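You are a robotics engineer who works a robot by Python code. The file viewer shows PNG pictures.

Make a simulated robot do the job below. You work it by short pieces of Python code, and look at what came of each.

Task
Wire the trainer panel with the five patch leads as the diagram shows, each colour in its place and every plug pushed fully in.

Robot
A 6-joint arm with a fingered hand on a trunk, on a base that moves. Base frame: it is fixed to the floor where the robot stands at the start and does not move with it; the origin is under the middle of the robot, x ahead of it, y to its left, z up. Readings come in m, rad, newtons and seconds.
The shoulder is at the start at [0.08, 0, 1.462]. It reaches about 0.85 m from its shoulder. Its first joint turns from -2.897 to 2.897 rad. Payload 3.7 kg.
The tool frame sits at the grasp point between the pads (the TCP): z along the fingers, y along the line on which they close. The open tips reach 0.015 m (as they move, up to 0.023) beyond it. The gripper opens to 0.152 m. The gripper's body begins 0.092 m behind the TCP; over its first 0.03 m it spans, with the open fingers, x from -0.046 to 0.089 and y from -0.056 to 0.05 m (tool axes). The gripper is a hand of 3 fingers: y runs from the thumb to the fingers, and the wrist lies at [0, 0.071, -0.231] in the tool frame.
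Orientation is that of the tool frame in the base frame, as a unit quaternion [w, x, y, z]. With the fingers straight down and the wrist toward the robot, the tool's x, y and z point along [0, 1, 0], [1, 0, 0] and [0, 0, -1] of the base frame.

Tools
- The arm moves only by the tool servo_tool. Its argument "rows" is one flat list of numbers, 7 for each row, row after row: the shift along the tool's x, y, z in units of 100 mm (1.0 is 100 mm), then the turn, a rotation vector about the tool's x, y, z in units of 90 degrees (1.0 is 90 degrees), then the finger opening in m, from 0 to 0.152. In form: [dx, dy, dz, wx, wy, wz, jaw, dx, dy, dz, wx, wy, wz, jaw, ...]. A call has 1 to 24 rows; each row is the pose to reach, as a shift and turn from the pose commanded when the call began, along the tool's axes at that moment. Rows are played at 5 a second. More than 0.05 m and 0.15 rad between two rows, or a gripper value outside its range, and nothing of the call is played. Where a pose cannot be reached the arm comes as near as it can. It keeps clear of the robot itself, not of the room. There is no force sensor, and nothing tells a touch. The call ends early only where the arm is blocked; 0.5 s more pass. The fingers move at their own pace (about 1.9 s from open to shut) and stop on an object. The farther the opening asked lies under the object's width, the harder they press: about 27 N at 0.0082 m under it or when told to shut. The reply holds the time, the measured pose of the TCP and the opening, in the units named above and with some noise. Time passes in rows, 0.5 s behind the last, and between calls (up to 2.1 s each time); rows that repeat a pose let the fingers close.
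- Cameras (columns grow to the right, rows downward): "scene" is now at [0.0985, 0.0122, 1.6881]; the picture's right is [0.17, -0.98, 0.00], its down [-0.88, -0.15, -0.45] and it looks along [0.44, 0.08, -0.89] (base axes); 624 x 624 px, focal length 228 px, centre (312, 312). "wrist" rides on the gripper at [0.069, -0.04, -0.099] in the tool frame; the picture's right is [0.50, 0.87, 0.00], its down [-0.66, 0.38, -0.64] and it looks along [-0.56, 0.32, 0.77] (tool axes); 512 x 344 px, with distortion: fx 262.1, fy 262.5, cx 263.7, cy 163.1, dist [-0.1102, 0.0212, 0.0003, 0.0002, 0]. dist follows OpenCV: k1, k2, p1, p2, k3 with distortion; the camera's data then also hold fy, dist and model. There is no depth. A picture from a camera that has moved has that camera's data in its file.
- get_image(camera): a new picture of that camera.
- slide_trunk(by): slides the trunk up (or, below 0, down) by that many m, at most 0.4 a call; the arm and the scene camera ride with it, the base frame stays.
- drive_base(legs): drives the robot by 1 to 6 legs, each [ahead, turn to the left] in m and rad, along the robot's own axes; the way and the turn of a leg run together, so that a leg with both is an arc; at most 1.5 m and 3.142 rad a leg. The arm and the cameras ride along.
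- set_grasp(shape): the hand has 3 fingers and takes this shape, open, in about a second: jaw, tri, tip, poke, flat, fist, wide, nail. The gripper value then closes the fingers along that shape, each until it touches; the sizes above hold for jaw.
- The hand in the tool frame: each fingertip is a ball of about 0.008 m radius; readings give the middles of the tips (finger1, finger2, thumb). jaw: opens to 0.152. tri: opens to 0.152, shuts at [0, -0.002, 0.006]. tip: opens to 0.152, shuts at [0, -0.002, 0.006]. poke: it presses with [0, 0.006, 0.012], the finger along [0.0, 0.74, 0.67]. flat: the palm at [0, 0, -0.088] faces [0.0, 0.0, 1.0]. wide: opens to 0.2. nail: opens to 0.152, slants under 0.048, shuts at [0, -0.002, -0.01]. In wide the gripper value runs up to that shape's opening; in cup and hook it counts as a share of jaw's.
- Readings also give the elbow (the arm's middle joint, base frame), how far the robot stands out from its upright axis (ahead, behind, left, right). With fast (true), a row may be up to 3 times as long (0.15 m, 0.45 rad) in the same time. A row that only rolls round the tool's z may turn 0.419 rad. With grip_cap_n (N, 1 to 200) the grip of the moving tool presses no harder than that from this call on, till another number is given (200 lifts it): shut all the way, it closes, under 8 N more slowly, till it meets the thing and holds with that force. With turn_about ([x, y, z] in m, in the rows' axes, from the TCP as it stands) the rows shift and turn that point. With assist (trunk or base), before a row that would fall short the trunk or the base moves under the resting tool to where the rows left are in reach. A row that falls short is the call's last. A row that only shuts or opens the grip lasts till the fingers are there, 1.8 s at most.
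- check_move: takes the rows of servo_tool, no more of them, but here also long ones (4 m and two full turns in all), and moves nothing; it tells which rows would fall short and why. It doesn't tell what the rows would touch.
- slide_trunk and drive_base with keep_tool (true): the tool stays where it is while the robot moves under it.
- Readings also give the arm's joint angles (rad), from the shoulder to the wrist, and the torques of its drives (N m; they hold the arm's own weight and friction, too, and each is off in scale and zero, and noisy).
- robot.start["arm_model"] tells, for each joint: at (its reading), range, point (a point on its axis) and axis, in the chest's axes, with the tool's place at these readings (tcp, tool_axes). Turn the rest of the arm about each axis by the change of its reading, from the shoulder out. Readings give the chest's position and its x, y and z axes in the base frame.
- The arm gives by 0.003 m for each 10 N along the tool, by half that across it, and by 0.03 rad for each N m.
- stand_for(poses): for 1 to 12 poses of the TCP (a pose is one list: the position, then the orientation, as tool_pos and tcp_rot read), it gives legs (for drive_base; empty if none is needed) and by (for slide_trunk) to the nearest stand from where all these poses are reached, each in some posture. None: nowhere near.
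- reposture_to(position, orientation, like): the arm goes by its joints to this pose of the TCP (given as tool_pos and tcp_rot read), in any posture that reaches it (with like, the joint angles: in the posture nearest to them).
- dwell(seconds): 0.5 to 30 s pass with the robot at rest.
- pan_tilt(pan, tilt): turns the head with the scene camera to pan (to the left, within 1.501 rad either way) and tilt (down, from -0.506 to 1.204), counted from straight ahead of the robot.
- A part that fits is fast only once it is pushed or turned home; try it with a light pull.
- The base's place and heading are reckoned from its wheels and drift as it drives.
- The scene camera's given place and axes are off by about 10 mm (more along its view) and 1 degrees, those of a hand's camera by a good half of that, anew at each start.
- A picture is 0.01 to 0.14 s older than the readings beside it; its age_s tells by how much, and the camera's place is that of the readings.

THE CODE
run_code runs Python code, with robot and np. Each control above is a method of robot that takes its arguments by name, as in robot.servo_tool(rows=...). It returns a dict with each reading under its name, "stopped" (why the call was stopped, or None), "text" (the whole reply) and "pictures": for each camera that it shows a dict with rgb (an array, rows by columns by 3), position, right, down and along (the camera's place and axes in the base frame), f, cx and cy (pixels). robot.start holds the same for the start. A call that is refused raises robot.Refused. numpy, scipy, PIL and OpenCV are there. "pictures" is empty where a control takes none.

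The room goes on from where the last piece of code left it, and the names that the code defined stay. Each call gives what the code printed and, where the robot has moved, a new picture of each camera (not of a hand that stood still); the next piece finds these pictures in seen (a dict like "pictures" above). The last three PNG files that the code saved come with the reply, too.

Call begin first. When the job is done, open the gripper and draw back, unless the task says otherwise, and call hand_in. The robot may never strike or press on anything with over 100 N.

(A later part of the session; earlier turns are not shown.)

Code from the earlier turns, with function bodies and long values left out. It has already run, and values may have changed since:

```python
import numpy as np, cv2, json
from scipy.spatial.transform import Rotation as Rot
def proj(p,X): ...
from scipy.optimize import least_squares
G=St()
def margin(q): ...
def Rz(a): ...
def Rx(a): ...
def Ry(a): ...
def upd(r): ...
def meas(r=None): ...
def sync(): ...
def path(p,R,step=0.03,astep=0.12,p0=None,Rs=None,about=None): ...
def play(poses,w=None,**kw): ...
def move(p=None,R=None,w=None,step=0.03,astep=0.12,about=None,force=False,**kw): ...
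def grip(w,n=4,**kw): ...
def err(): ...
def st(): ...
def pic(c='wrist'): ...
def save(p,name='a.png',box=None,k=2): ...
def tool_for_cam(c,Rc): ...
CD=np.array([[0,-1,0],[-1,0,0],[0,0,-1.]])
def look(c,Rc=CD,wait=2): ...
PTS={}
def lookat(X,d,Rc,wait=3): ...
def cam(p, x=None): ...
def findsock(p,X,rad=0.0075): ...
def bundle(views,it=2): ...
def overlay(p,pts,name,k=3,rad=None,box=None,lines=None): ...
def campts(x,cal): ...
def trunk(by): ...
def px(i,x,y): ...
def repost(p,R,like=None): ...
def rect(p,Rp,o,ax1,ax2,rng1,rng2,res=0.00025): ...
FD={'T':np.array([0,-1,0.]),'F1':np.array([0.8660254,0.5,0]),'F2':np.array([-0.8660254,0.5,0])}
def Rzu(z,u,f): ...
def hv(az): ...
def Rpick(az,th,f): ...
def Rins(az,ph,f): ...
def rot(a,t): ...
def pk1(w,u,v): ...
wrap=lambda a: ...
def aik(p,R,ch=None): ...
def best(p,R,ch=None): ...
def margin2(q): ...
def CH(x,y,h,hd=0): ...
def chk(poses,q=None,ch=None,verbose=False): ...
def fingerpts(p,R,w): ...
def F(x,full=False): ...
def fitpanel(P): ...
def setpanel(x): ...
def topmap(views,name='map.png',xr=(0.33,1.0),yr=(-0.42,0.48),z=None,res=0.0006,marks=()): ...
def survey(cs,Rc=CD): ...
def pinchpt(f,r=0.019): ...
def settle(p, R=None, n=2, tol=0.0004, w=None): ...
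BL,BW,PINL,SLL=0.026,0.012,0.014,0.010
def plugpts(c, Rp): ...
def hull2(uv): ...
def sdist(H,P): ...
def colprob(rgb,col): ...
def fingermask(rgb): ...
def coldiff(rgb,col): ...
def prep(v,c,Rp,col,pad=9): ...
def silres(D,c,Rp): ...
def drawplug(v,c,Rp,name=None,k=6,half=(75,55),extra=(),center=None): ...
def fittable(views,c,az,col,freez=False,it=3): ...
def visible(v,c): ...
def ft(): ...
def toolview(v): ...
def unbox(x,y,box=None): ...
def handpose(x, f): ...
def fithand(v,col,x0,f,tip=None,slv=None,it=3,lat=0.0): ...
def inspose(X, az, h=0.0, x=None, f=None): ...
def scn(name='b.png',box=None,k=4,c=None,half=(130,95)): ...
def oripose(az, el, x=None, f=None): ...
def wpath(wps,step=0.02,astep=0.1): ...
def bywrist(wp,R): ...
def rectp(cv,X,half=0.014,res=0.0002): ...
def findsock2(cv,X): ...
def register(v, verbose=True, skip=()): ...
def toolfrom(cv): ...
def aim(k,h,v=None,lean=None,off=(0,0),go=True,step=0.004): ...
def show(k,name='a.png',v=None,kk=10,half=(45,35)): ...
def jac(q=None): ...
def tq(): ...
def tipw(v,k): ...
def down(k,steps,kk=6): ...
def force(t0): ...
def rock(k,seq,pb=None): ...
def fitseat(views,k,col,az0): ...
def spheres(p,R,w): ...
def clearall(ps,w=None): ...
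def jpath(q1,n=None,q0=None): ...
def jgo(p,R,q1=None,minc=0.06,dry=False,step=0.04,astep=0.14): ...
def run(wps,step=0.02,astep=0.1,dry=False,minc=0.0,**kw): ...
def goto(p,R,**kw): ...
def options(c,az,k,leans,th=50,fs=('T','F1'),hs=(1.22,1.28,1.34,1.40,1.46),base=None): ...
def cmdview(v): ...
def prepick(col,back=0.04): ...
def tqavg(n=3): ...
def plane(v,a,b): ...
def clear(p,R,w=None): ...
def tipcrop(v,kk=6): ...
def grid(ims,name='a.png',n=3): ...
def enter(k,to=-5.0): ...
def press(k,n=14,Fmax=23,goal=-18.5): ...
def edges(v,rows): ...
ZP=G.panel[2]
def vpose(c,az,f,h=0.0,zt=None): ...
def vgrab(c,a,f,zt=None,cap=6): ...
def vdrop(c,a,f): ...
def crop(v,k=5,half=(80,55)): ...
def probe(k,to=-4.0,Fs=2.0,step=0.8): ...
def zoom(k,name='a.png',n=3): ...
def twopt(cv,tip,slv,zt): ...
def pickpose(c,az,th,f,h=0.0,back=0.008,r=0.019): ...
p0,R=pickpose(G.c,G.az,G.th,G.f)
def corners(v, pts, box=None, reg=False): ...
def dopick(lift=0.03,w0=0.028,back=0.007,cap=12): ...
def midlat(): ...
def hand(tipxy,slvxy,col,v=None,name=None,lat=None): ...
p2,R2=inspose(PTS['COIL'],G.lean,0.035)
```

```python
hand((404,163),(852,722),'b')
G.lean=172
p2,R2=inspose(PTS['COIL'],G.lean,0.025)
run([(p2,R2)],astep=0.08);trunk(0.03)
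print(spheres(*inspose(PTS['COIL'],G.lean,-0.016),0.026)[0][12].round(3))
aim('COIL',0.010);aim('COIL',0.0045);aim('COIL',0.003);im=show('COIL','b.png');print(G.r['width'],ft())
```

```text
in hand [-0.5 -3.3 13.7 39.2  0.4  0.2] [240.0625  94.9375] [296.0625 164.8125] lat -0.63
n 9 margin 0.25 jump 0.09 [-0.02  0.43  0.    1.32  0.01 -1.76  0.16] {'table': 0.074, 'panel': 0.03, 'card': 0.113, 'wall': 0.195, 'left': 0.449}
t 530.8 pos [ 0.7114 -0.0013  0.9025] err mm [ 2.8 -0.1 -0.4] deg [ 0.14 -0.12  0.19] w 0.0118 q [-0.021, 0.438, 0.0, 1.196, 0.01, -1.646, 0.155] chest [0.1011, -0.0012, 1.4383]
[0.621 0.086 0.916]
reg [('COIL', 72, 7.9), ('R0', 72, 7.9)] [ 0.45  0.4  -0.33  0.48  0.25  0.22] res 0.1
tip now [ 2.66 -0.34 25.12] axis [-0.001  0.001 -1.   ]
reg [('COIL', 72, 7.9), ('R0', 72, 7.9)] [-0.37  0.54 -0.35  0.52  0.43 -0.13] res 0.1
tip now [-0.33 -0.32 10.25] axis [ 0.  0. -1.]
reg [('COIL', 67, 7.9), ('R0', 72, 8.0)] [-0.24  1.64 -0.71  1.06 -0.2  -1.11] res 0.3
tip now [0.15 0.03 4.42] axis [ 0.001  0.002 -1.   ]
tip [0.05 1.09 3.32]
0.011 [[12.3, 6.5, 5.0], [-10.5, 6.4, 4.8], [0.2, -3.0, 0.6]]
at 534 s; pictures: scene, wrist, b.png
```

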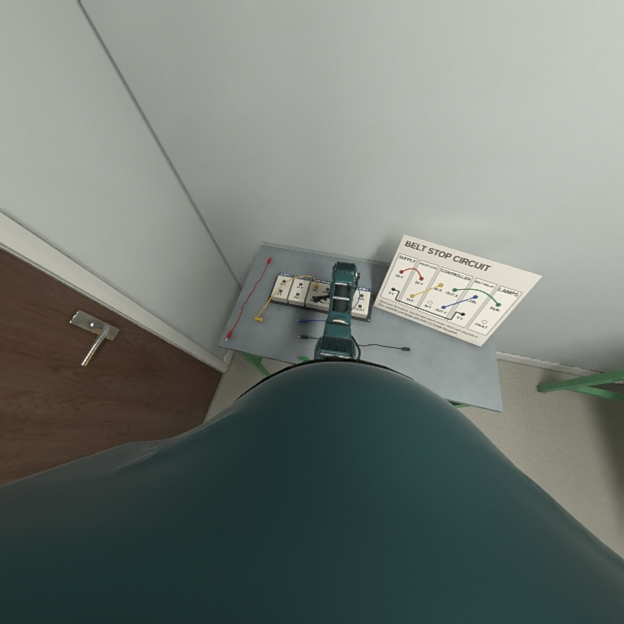

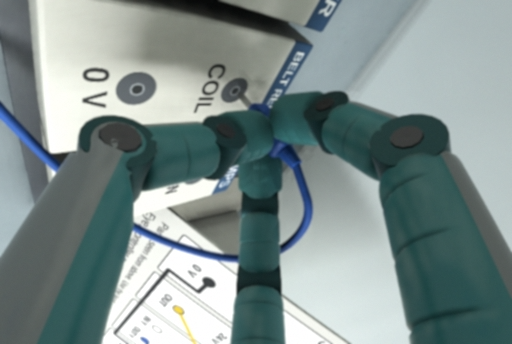

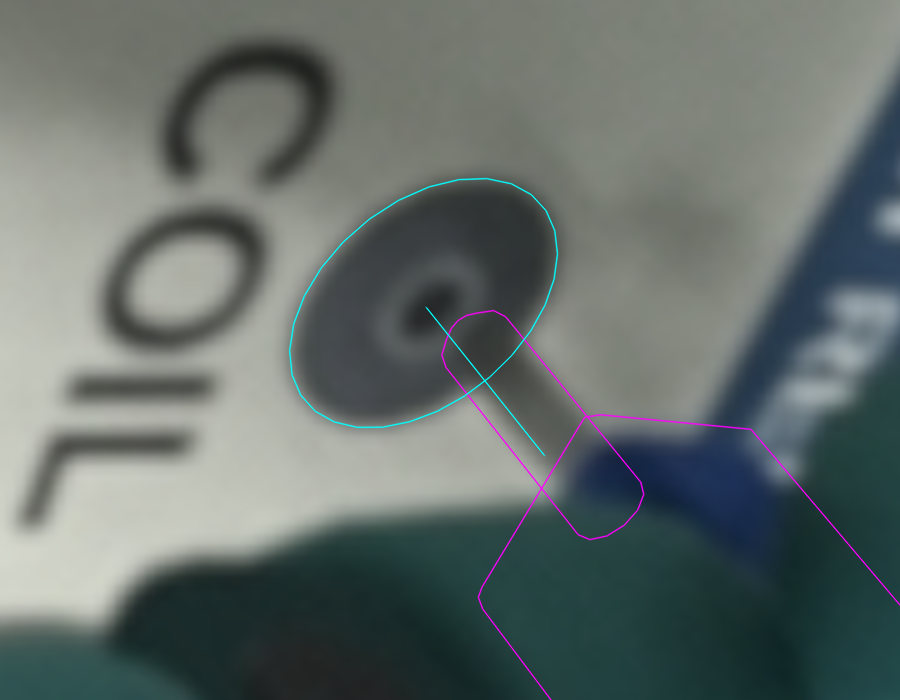

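```python
def centre(k,h=2.0,off=(0,0),tol=0.35,n=7):
    for i in range(n):
        t=tipw(pic(),k);e=np.r_[off,h]-t;print('c',t.round(1),end=' ')
        if np.linalg.norm(e[:2])<tol and abs(e[2])<1.0: break
        e[2]=e[2] if abs(e[2])>0.7 else 0
        play([(G.p+0.7*e*1e-3,G.R)]*2)
    print()
def probe(k,to=-4.0,Fs=2.0,step=1.0,off=(0,0)):
    G.t0=tqavg(2);ims=[]
    for i in range(12):
        v=pic();t=tipw(v,k);F=force(G.t0);print(t.round(1),F.round(1));ims.append(tipcrop(v))
        if t[2]<to or (F[2]>Fs and t[2]<1.5): break
        e=np.array(off)-t[:2] if t[2]>-1.5 else np.zeros(2)
        play([(G.p+np.r_[0.5*e,-step]*1e-3,G.R)]*2)
    G.ref=t[:2].copy();grid(ims[-6:])
centre('COIL');probe('COIL');zoom('COIL','b.png',2);print(G.r['width'],ft())
```

```text
c [0.  1.1 3.3] c [0.1 0.1 2.1] 
[ 0.4 -0.   2.3] [-0.4  0.1  0.8]
[-0.7 -0.1  1.1] [-0.6 -0.2  0.9]
[-0.  -0.1  0.8] [0.4 0.4 0.1]
[-0.1 -0.1 -0.4] [ 1.  -0.  -1.5]
[ 0.1  0.  -1.4] [ 0.2  0.1 -0.1]
[ 0.3 -0.6 -2.1] [ 1.2  0.5 -0.8]
[ 0.5 -0.5 -3. ] [-0.2  0.8  2.4]
camera dir [-0.62  0.5   0.61] plan: up=+x, left=+y, 30px/mm
0.0115 [[12.3, 6.5, 5.0], [-10.5, 6.4, 4.8], [0.3, -2.5, -0.3]]
at 538 s; pictures: scene, wrist, a.png, b.png
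```

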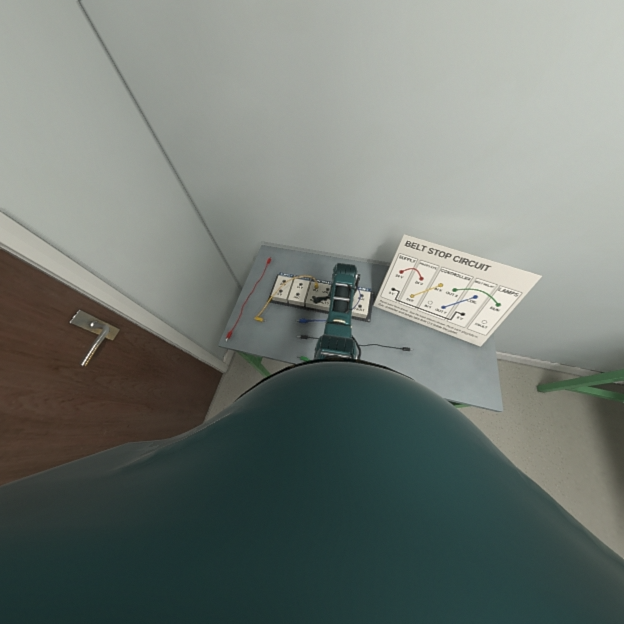

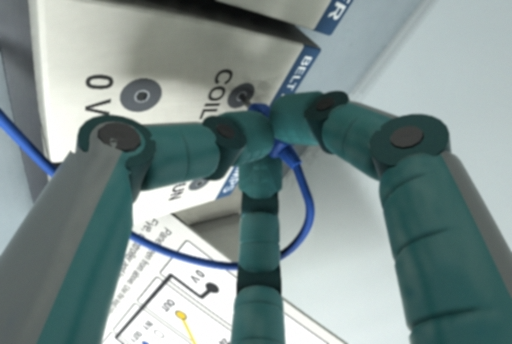

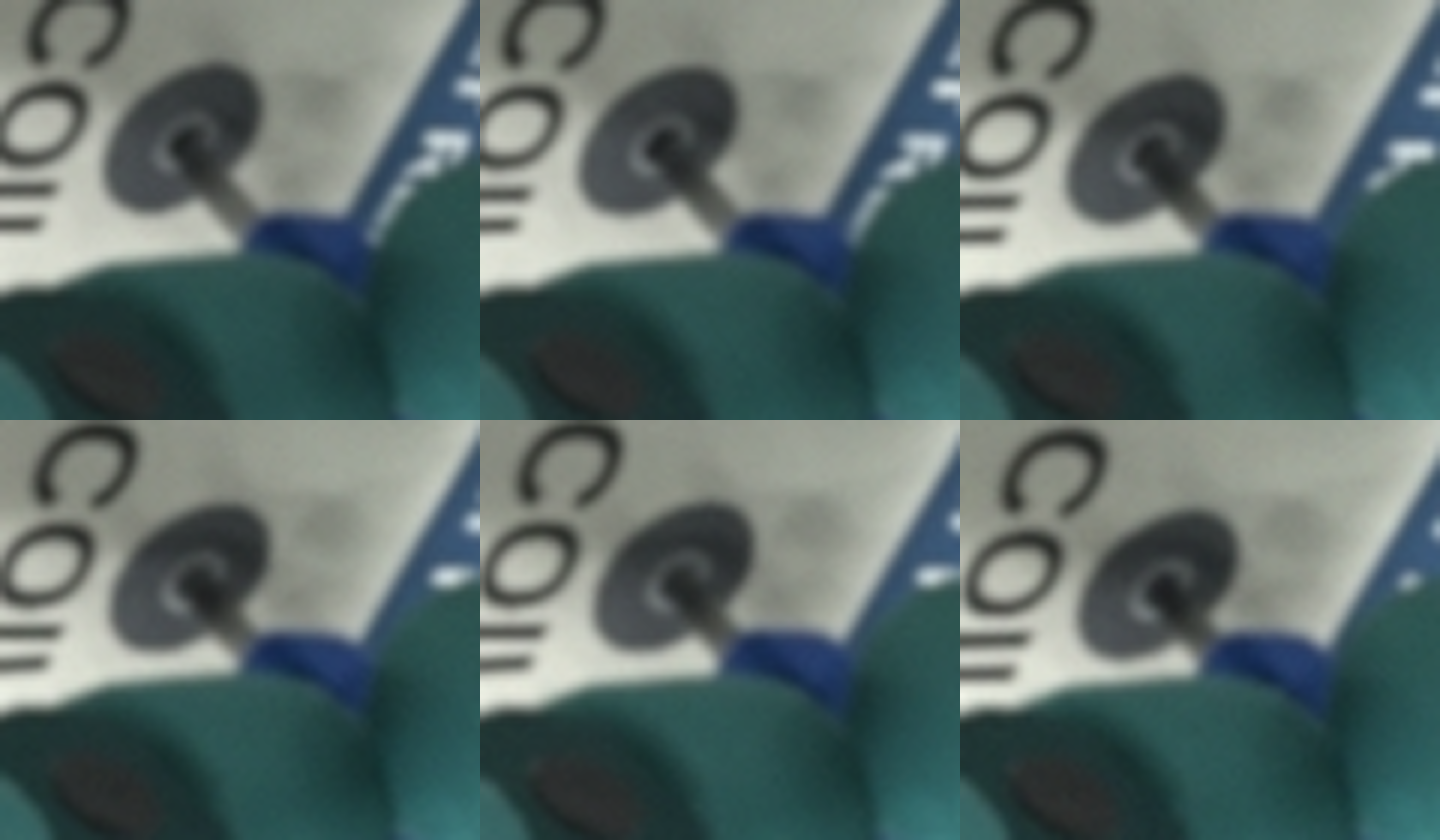

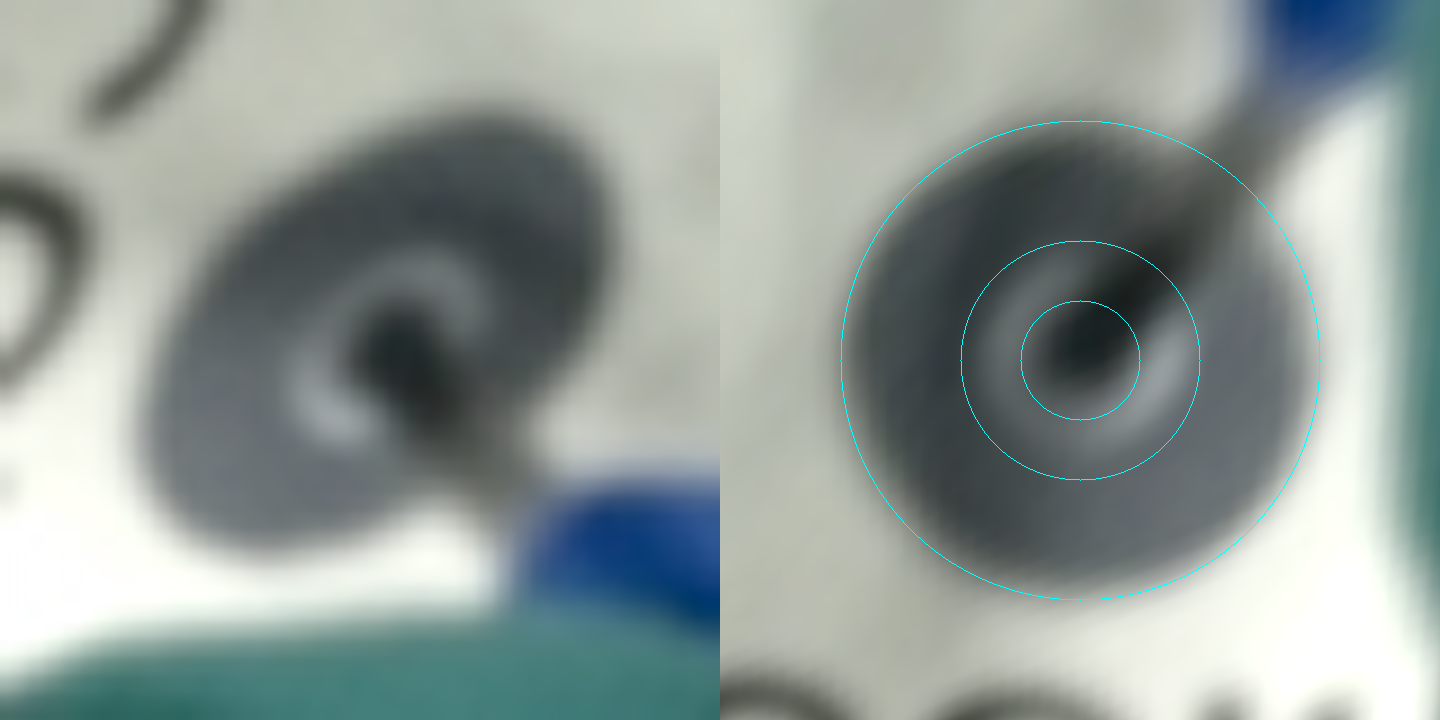

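```python
def press(k,n=12,Fmax=22,goal=-19,bias=0.14,amp=1.5):
    ims=[];dith=[(1,0),(0,1),(-1,0),(0,-1)];last=np.zeros(2);j=0;l=hv(G.lean)[:2];hist=[]
    for i in range(n):
        v=pic();t=tipw(v,k);F=force(G.t0);print(i,t.round(1),F.round(1),G.r['width']);ims.append(tipcrop(v));hist.append((t[2],F[2]))
        if t[2]<goal: break
        if len(hist)>4 and t[2]<-14 and all(h[1]>Fmax-5 for h in hist[-4:]) and abs(hist[-1][0]-hist[-4][0])<0.5: break
        d=np.r_[np.clip(0.25*(F[:2]+last*1.2-bias*max(F[2],0)*l),-0.9,0.9),-2.0 if F[2]<Fmax-3 else 0]
        new=np.zeros(2)
        if F[2]>10: new=amp*np.array(dith[j%4]);j+=1
        d[:2]+=new-last;last=new
        play([(G.p+d*1e-3,G.R)]*2)
    if np.any(last): play([(G.p-np.r_[last,0]*1e-3,G.R)]*2)
    idx=np.linspace(0,len(ims)-1,6).round().astype(int);grid([ims[i] for i in idx]);print(ft())
press('COIL',8,Fmax=18)
```

```text
0 [ 0.4 -0.4 -3. ] [-0.2  0.8  2.4] 0.0115
1 [ 0.3 -0.3 -4.4] [-1.2  0.3  6.4] 0.0114
2 [ 0.1 -0.3 -7.1] [-0.5  0.5  4.8] 0.0105
3 [ 0.2 -0.2 -8. ] [-1.8  0.4  7.6] 0.0105
4 [ 0.3 -0.1 -8.6] [-2.1  0.6  9.4] 0.0105
5 [ 0.5  0.  -9.4] [-2.8  0.8 12.9] 0.0105
6 [ 0.8  0.3 -9.8] [-3.7  0.7 15.3] 0.0106
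7 [  0.6   1.1 -10.4] [-1.  -0.4 11.5] 0.0106
[[12.3, 6.5, 5.0], [-10.5, 6.4, 4.8], [-0.3, -1.6, 0.0]]
at 543 s; pictures: scene, wrist, a.png
```

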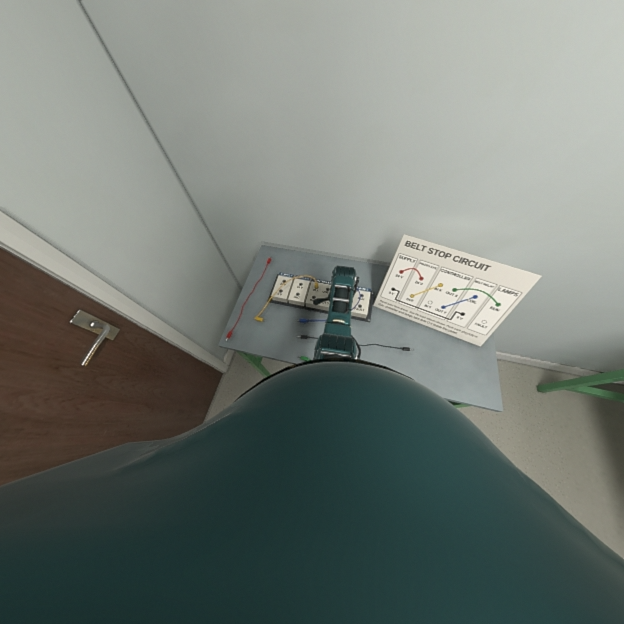

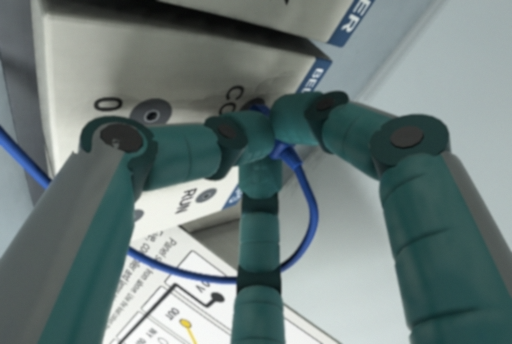

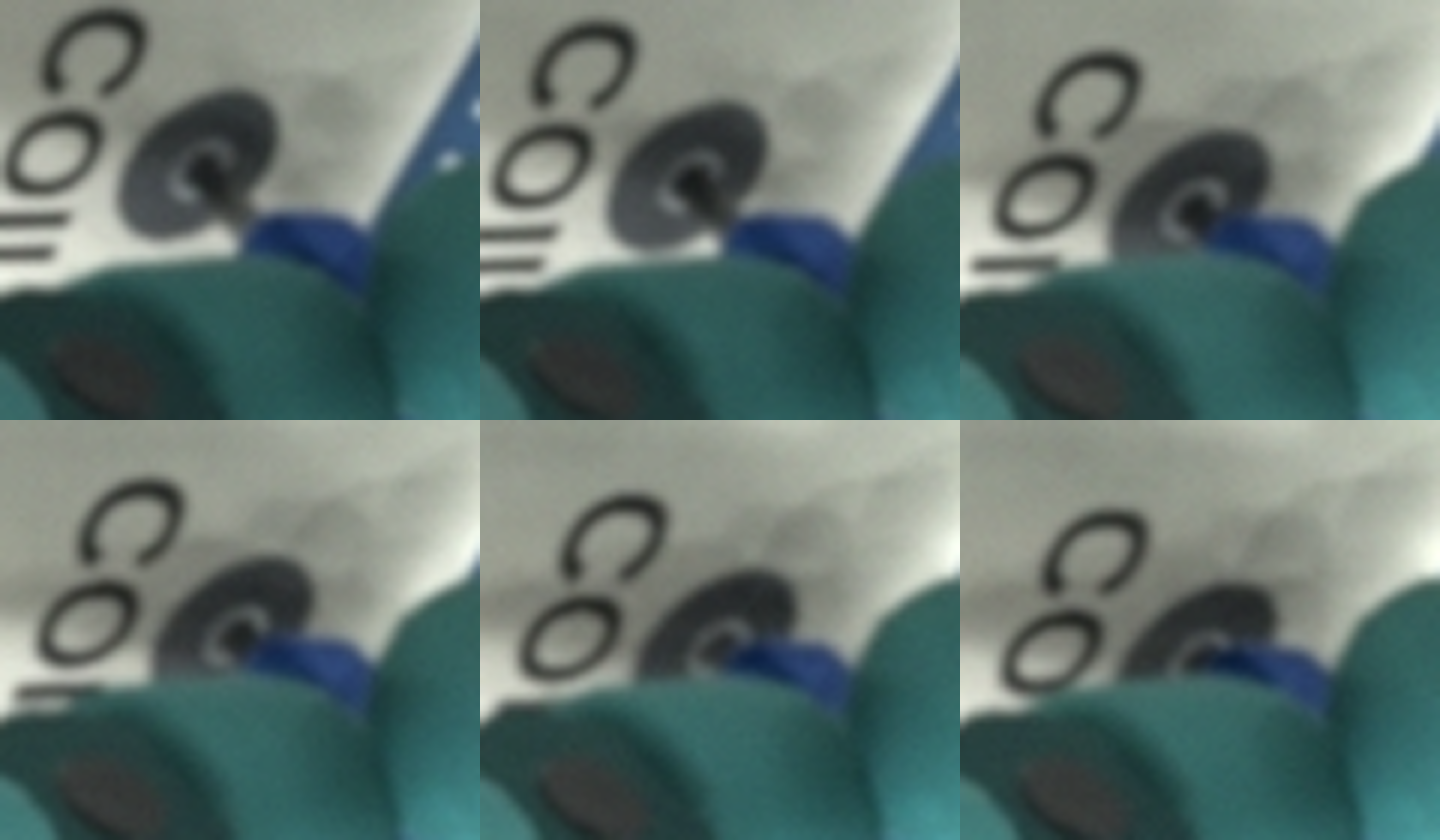

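```python
grip(G.w,2,grip_cap_n=18);press('COIL',12,Fmax=24)
```

```text
0 [  0.1   0.3 -13.5] [-2.1  0.5 10.7] 0.0101
1 [  0.3   0.2 -14.6] [-3.2  1.  12.1] 0.0099
2 [ -0.1   0.7 -15. ] [-3.  -0.4 15.8] 0.0098
3 [ -0.3   0.5 -15.1] [-2.7  0.5 18.5] 0.0091
4 [ -0.2   0.6 -16.4] [-5.1  1.6 24.3] 0.0095
5 [ -0.4   0.4 -16.6] [-6.1  0.7 21.9] 0.0093
6 [ -0.4   0.7 -16.8] [-3.2 -1.4 21.8] 0.0094
7 [ -0.9   0.6 -18. ] [-0.7 -0.2 16.6] 0.0087
8 [ -1.2   0.6 -20.6] [-2.2  1.5 16.4] 0.0085
[[11.6, 6.4, 6.3], [-10.7, 5.9, 4.9], [-0.3, -2.9, 2.2]]
at 551 s; pictures: scene, wrist, a.png
```

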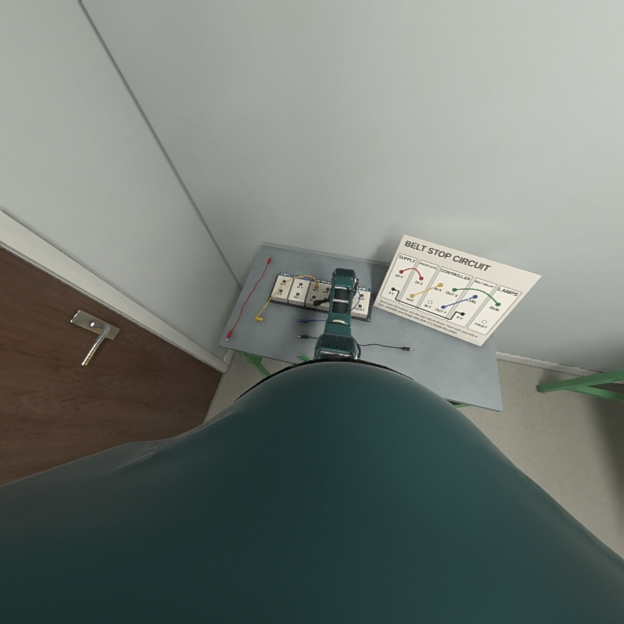

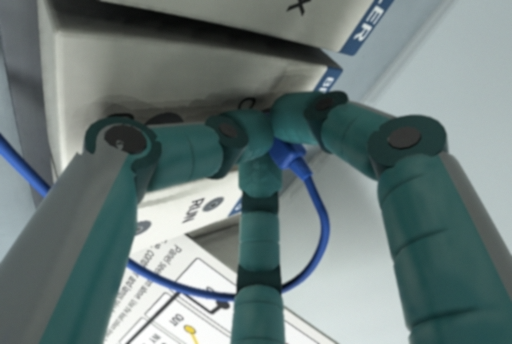

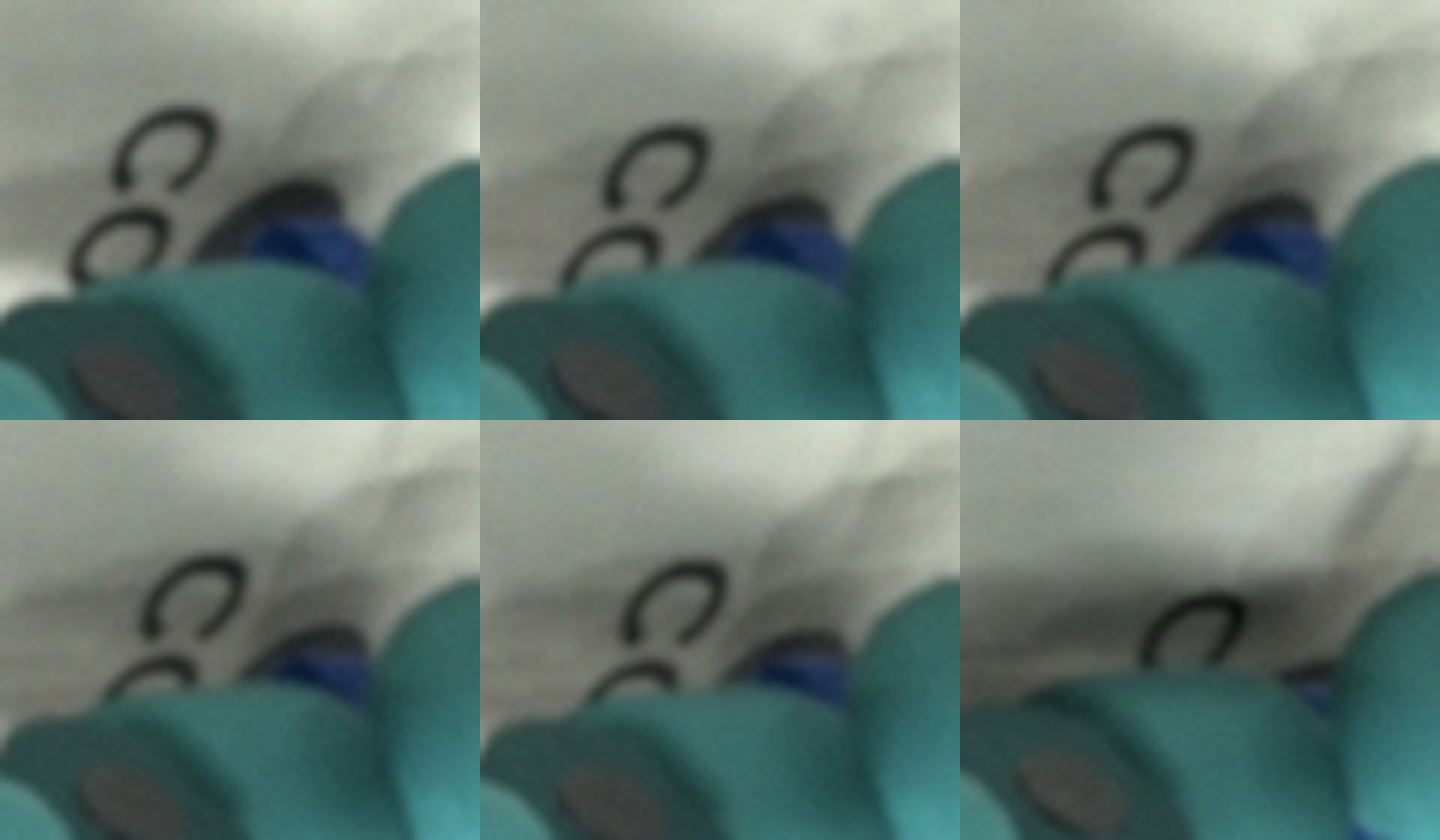

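```python
def fitseat(views,k,col,az0):
    def pose(y): return PTS[k]+np.array([y[0],y[1],y[2]])*1e-3+[0,0,BL/2],Rx(y[4])@Ry(y[5])@Rz(y[3])@Ry(90)
    cvs=[]
    for v in views:
        cv=register(v,False);q=dict(cv);Rc=np.c_[cv['right'],cv['down'],cv['along']]@Rot.from_rotvec(G.cal[3:]).as_matrix().T
        q['position']=cv['position']-Rc@G.cal[:3];q['right'],q['down'],q['along']=Rc.T;cvs.append(q)
    y=np.array([0,0,0,az0,0,0.])
    if col!='k':
      Ds=[prep(q,*pose(y),col,pad=7) for q in cvs]
      y=least_squares(lambda y:np.r_[np.concatenate([np.tanh(2*silres(D,*pose(y)))*0.3 for D in Ds]),y[0]/0.1,y[1]/0.1,(y[3]-az0)/0.7,y[4]/1,y[5]/1],y,jac='3-point').x
      print('seat fit: gap mm',y[2].round(2),y.round(1))
    y0=y.copy();y0[2]=0
    return [drawplug(q,*pose(y0),k=10,half=(40,38)) for q in cvs]
def release(k,col):
    for i in range(8):
        F=force(G.t0)
        if F[2]<5: break
        play([(G.p+[0,0,min(3,0.4*(F[2]-2))*1e-3],G.R)]*2)
    print('unloaded',force(G.t0).round(1));p=G.p.copy();R=G.R
    play([(p+[0,0,0.001],R),(p+[0,0,0.002],R),(p+[0,0,0.003],R)],G.w,grip_cap_n=2);print(ft(),force(G.t0).round(1))
    p=G.p.copy()
    play([(p+[0,0,z],R) for z in(0.002,0.005,0.008,0.011,0.014)],[0.022,0.022,0.022,0.026,0.026]);print(force(G.t0).round(1))
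    move(G.p-0.022*R[:,2]+[0,0,0.002],w=0.035,step=0.008,grip_cap_n=200);grip(0.035,2)
    G.v=pic();save(np.hstack(fitseat([G.v],k,col,G.lean)),'a.png',k=1)
release('COIL','b');x=scn()
```

```text
unloaded [2.1 0.2 1.9]
[[11.4, 6.9, 7.3], [-12.6, 6.7, 7.1], [-0.1, -11.2, 6.7]] [ 0.8 -0.4  3.8]
[-0.3  0.3  2.1]
seat fit: gap mm 24.24 [  0.    0.   24.2 172.    0.   -0. ]
at 559 s; pictures: scene, wrist, a.png, b.png
```

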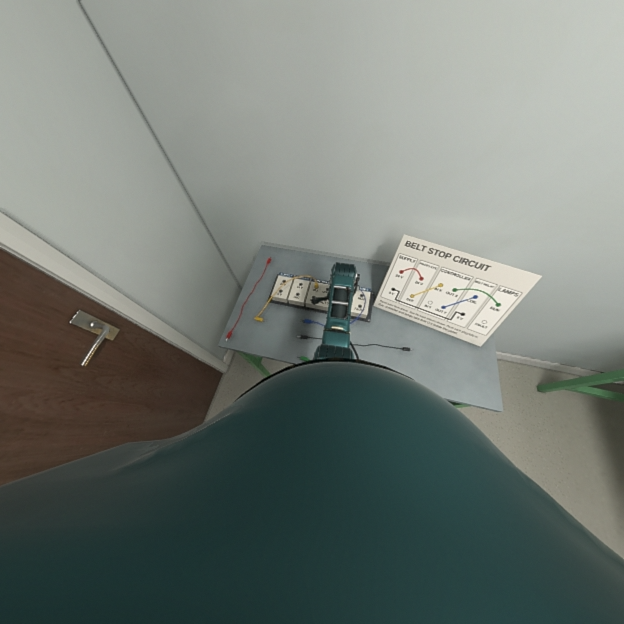

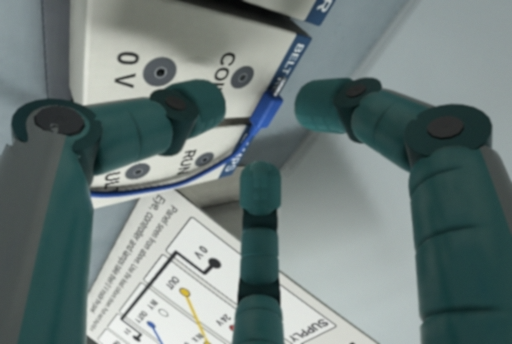

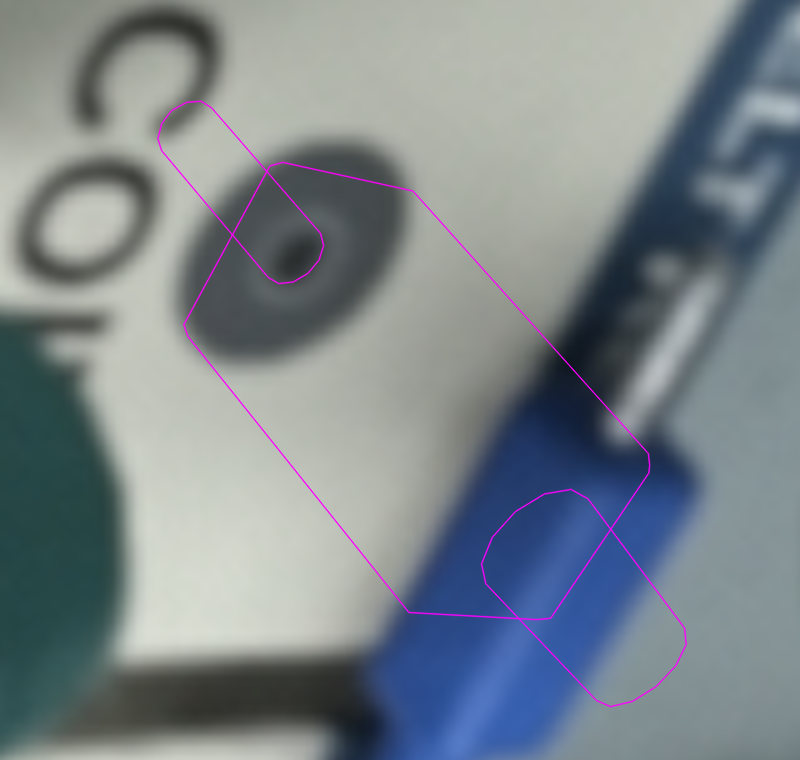

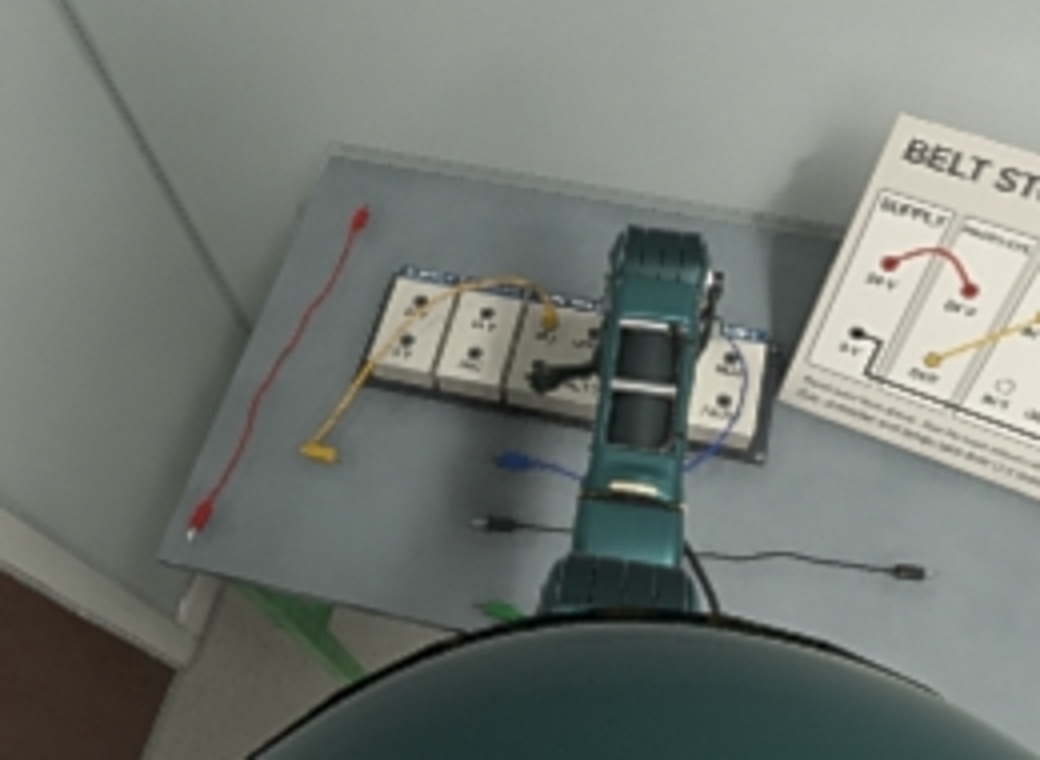

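```python
run([(G.p+[-0.02,0.0,0.08],G.R)],step=0.015)
p,R=tool_for_cam([0.69,0.03,1.13],CD)
jgo(p,R,minc=0.04);grip(0.152,7);v=pic();save(v,'a.png',k=2.5)
```

```text
n 6 margin 0.01 jump 0.09 [-0.03  0.33  0.    1.65  0.01 -1.99  0.17] {'table': 0.076, 'panel': 0.032, 'card': 0.117, 'wall': 0.223, 'left': 0.486}
jgo n 28 {'table': 0.144, 'panel': 0.099, 'card': 0.14, 'wall': 0.204, 'left': 0.472} box [0.67 0.   0.98] [0.7  0.03 1.  ] [ 0.09  0.13  0.    1.78  0.82 -1.02  1.65]
at 570 s; pictures: scene, wrist, a.png
```

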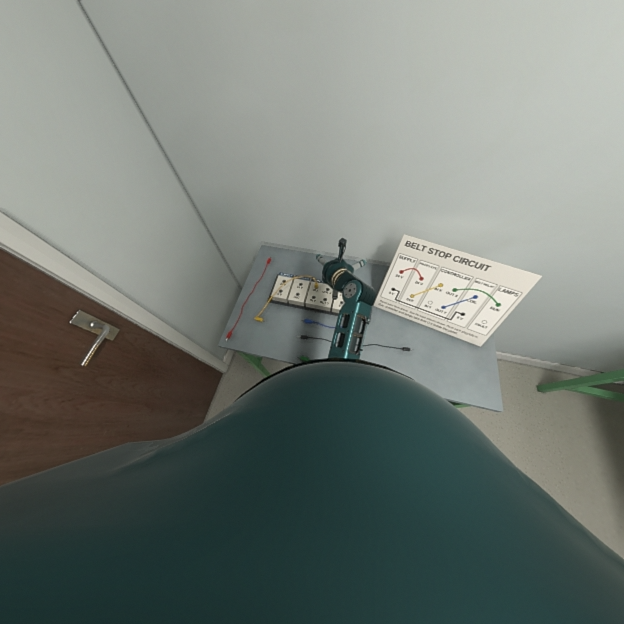

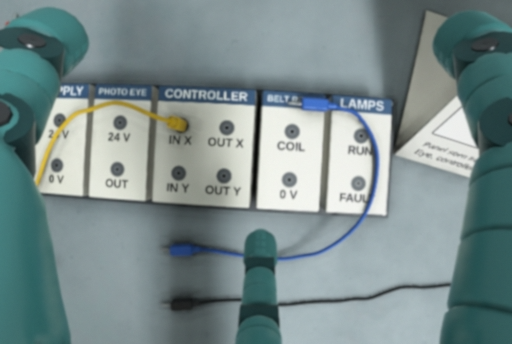

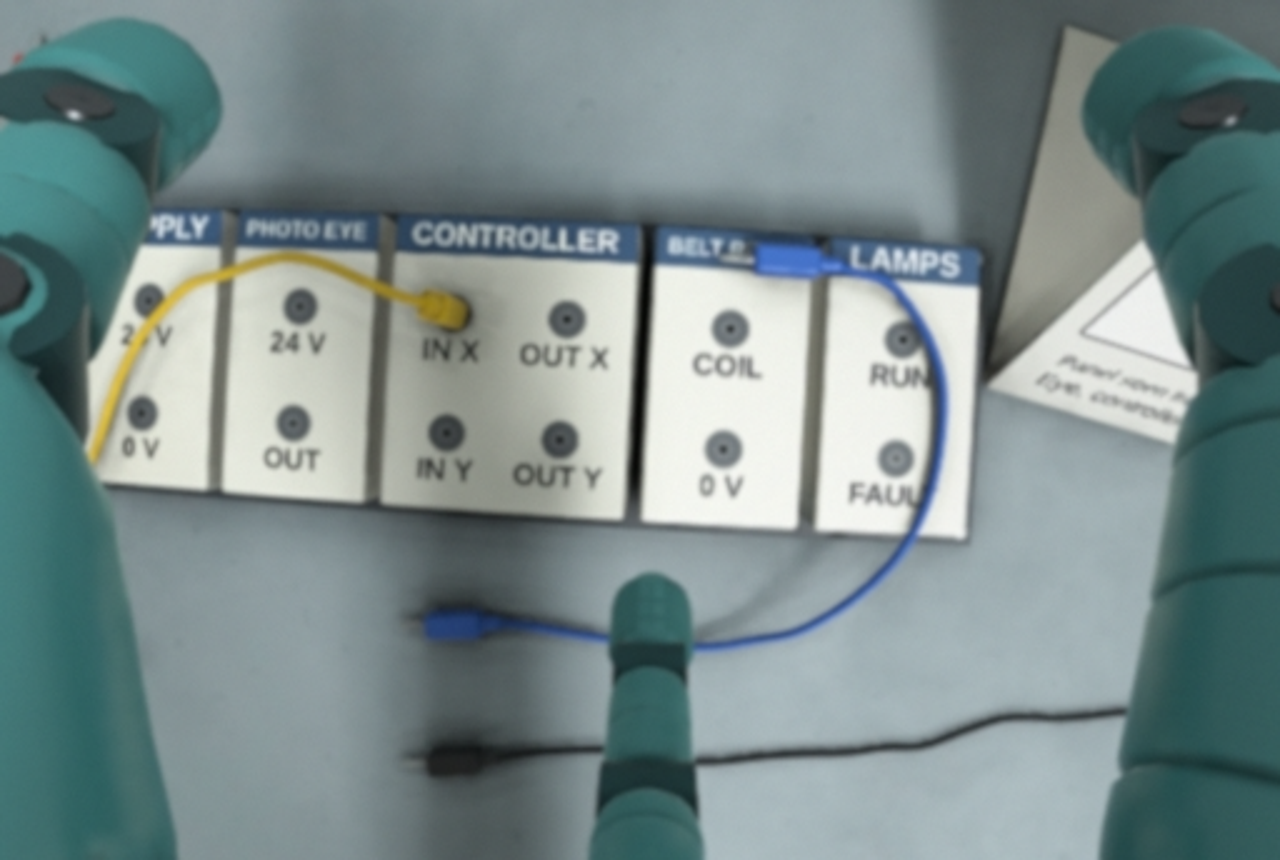

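```python
cv=register(v,False)
G.c,G.az=twopt(cv,(718/2.5,258/2.5),(842/2.5,265/2.5),ZP);print(G.c,G.az)
grip(0.04,7);trunk(-0.12)
p,R=vpose(G.c,G.az,'F2',0.10,ZP);run([(p,R)])
p,R=vpose(G.c,G.az,'F2',0.03,ZP);run([(p,R)],step=0.012);grip(0.04,2);G.v=pic()
im=drawplug(G.v,G.c,Rz(G.az),'a.png',k=7,half=(70,45))
```

```text
len 51.1
[ 0.7466 -0.0242  0.8484] 87.88299166611176
t 576.2 pos [0.6963 0.0299 1.001 ] err mm [ 3.6 -0.3 -1.5] deg [-0.08  0.15  0.1 ] w 0.0384 q [0.094, 0.278, 0.0, 2.054, 0.696, -1.337, 1.969] chest [0.1016, 0.0005, 1.3195]
n 8 margin 0.37 jump 0.2 [ 0.16  0.87  0.    1.09  0.63 -1.63  2.12] {'table': 0.144, 'panel': 0.1, 'card': 0.071, 'wall': 0.078, 'left': 0.511}
n 6 margin 0.41 jump 0.04 [ 0.16  0.83  0.    0.9   0.64 -1.44  1.99] {'table': 0.074, 'panel': 0.03, 'card': 0.058, 'wall': 0.078, 'left': 0.56}
at 581 s; pictures: scene, wrist, a.png
```

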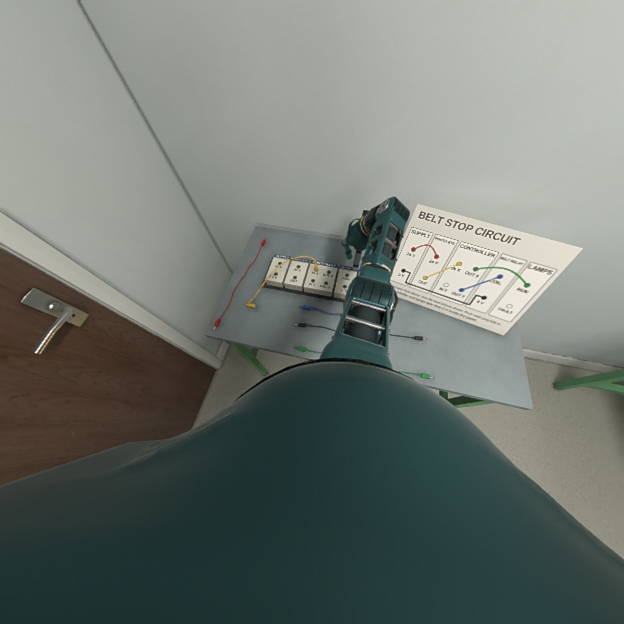

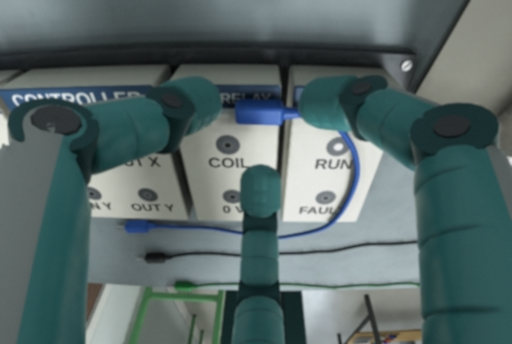

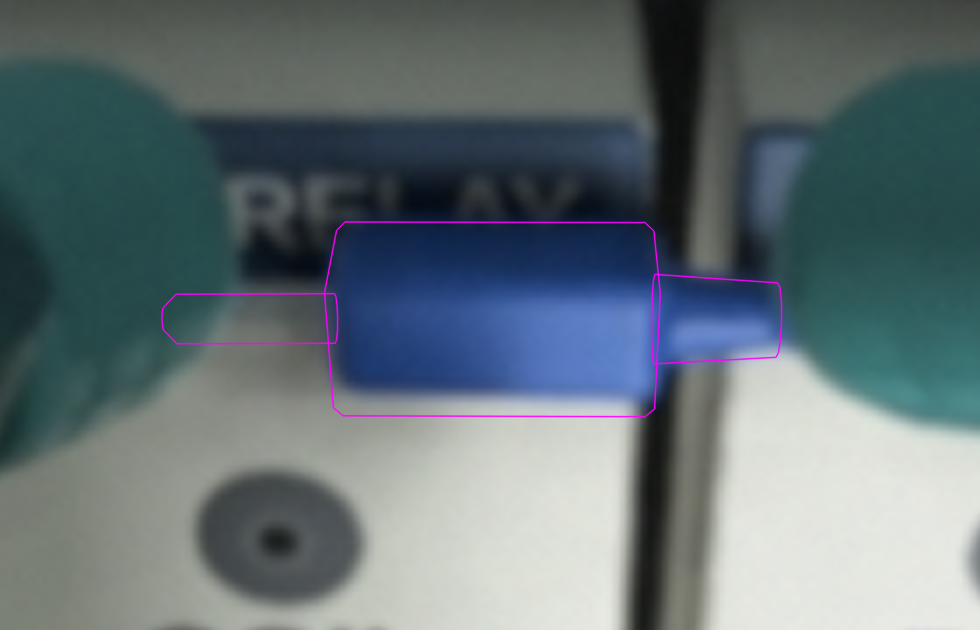

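```python
def vdrop(c,a,f,zt=None):
    p,R=vpose(c,a,f,0.0,zt);run([(p+[0,0,0.006],R)],step=0.008,minc=-0.001);move(p+[0,0,0.0],R,step=0.002);print(G.r['width'],ft())
    grip(0.034,5,grip_cap_n=200);move(G.p+[0,0,0.03],step=0.01);grip(0.04,2)
im=vgrab(G.c+[0.001,-0.0008,0],G.az,'F2',ZP,cap=9);save(im,'a.png',k=1)
vdrop([0.728,-0.004],38,'F2',ZP)
G.v=pic();G.c=np.array([0.728,-0.004,ZP+0.006]);G.az=38
im=drawplug(G.v,G.c,Rz(G.az),'b.png',k=7,half=(70,45))
```

```text
[ 0.   0.1 -1.2]
0.0183 [[9.0, 5.1, 2.5], [-16.1, 8.7, 6.2], [0.3, -11.8, 3.8]]
0.0183 [[9.0, 5.1, 2.5], [-16.1, 8.7, 6.2], [0.3, -11.8, 3.8]]
n 9 margin 0.04 jump 0.14 [ 0.04  0.59  0.    1.28  0.12 -1.18  2.96] {'table': 0.05, 'panel': 0.006, 'card': 0.054, 'wall': 0.08, 'left': 0.554}
0.0183 [[9.0, 5.1, 2.5], [-16.1, 8.7, 6.2], [0.3, -11.8, 3.8]]
at 593 s; pictures: scene, wrist, a.png, b.png
```

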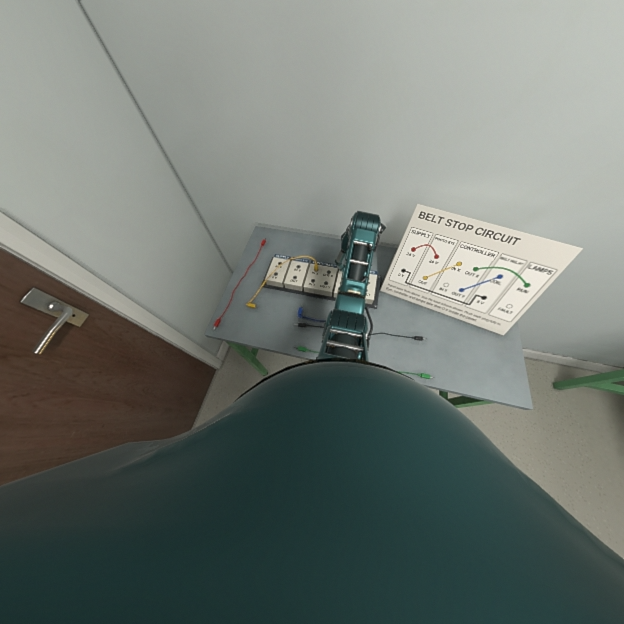

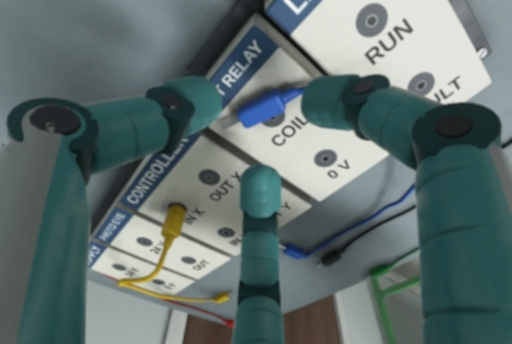

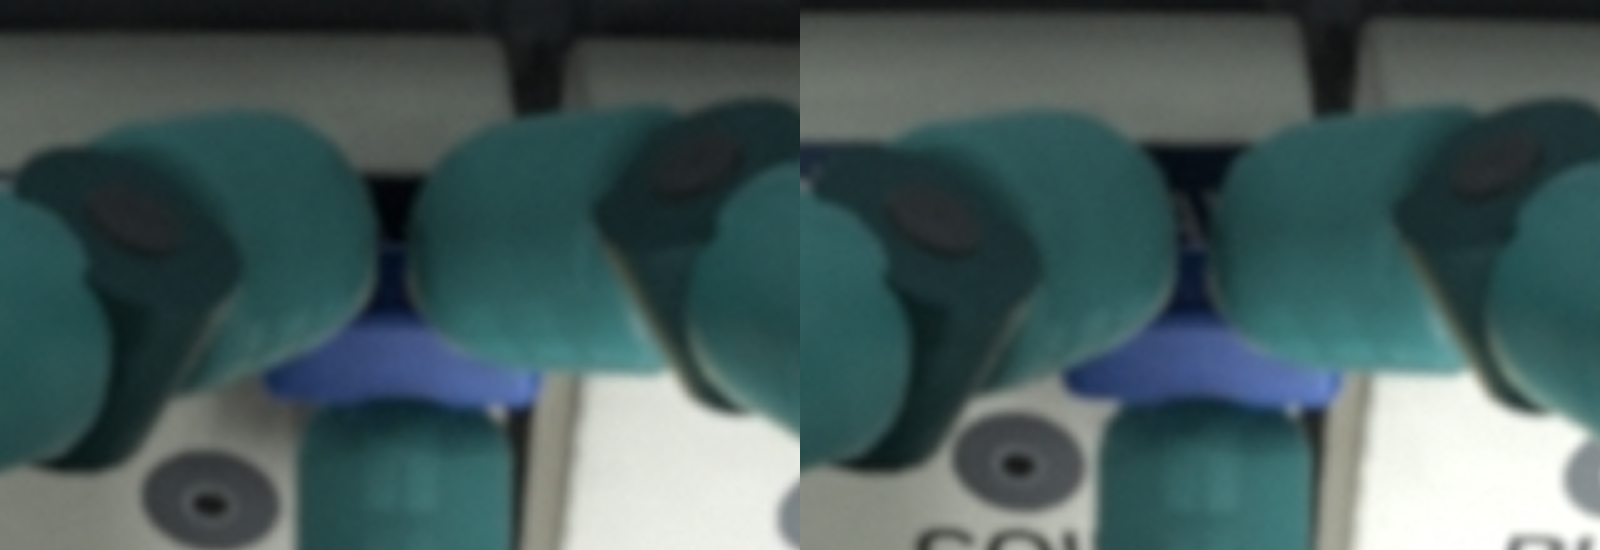

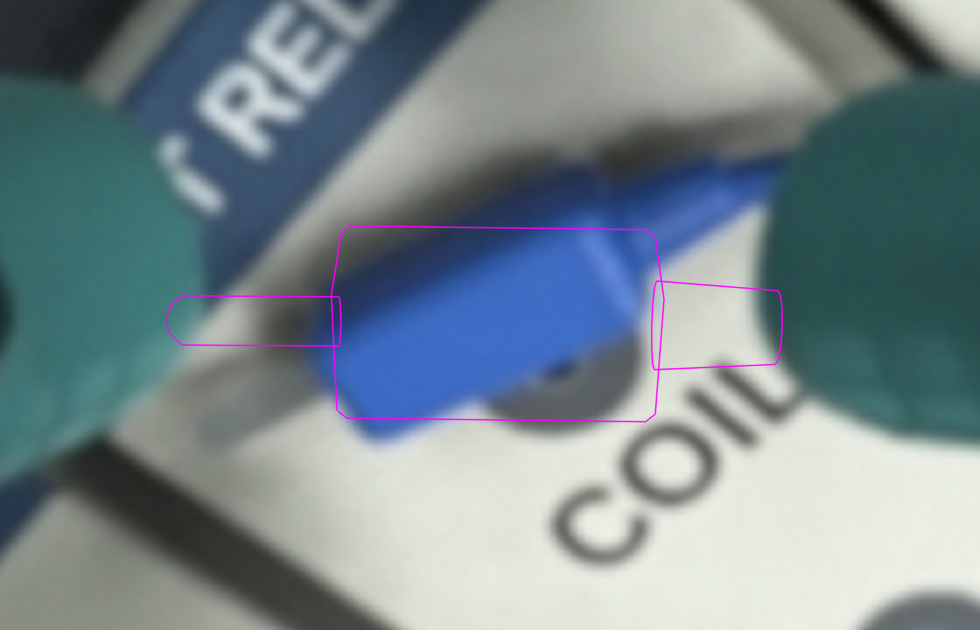

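```python
corners(G.v,{'fl':(378,440),'fr':(318,362),'rl':(642,322),'rr':(584,228)})
G.f='T'
for th in (50,45):
    p0,R=pickpose(G.c,G.az,th,'T');print(clear(p0,R,0.028),clear(p0-0.04*R[:,2],R,0.04));options(G.c,G.az,'COIL',[165,180],th=th,fs=('T',))
```

```text
[array([ 0.7301, -0.0042, 67.5522]), array([ 0.727 , -0.0026, 67.2808])] res 2.5
{'table': np.float64(0.04226532017345192), 'panel': np.float64(-0.0021066222185773167), 'card': np.float64(0.034576018113753326), 'wall': np.float64(0.14093199978072726), 'left': np.float64(0.580131058583978)} {'table': np.float64(0.06567869123155663), 'panel': np.float64(0.021306748839527385), 'card': np.float64(0.022142558277900945), 'wall': np.float64(0.15269935235316814), 'left': np.float64(0.6048622527368044)}
T 1.22 pick 0.32 [ 0.4  0.7  0.9  1.6 -1.6  1.6] []
T 1.28 pick 0.1 [ 0.4  0.8  0.5  1.6 -1.6  1.3] []
{'table': np.float64(0.04242739874376617), 'panel': np.float64(-0.0019445436482630665), 'card': np.float64(0.04058393182146616), 'wall': np.float64(0.13709772651728627), 'left': np.float64(0.5781118929283962)} {'table': np.float64(0.06859034964766848), 'panel': np.float64(0.024218407255639236), 'card': np.float64(0.027150680006061974), 'wall': np.float64(0.14795972659486348), 'left': np.float64(0.6003100290999844)}
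T 1.22 pick 0.32 [ 0.4  0.7  1.   1.5 -1.6  1.7] []
T 1.28 pick 0.27 [ 0.4  0.7  0.7  1.5 -1.6  1.4] []
at 593 s; pictures: none, as the robot has not moved
```

```python
G.th=48
p0,R=pickpose(G.c,G.az,G.th,'T')
run([(G.p+[-0.01,0,0.04],Rz(25)@G.R)]);trunk(-0.07)
run([(p0+[-0.015,0,0.07],R)],minc=0.03)
run([(p0-0.022*R[:,2]+[0,0,0.004],R)],step=0.012,minc=0.01);grip(0.04,3);G.v=pic()
im=drawplug(G.v,G.c,Rz(G.az),'a.png',k=8,half=(70,55))
```

```text
n 5 margin 0.12 jump 0.09 [ 0.1   0.65  0.    1.41  0.41 -1.49  2.56] {'table': 0.082, 'panel': 0.038, 'card': 0.065, 'wall': 0.118, 'left': 0.55}
t 596.5 pos [ 0.725  -0.0088  0.93  ] err mm [ 4.2 -1.3 -0.9] deg [-0.01 -0.26  0.03] w 0.0393 q [0.098, 0.754, 0.0, 1.491, 0.414, -1.655, 2.628] chest [0.1013, -0.0, 1.2506]
n 11 margin 0.36 jump 0.11 [ 0.45  0.64  0.    1.21  1.55 -1.63  1.85] {'table': 0.109, 'panel': 0.065, 'card': 0.063, 'wall': 0.122, 'left': 0.562}
n 5 margin 0.37 jump 0.07 [ 0.46  0.69  0.    0.92  1.54 -1.64  1.61] {'table': 0.059, 'panel': 0.014, 'card': 0.035, 'wall': 0.146, 'left': 0.579}
at 601 s; pictures: scene, wrist, a.png
```

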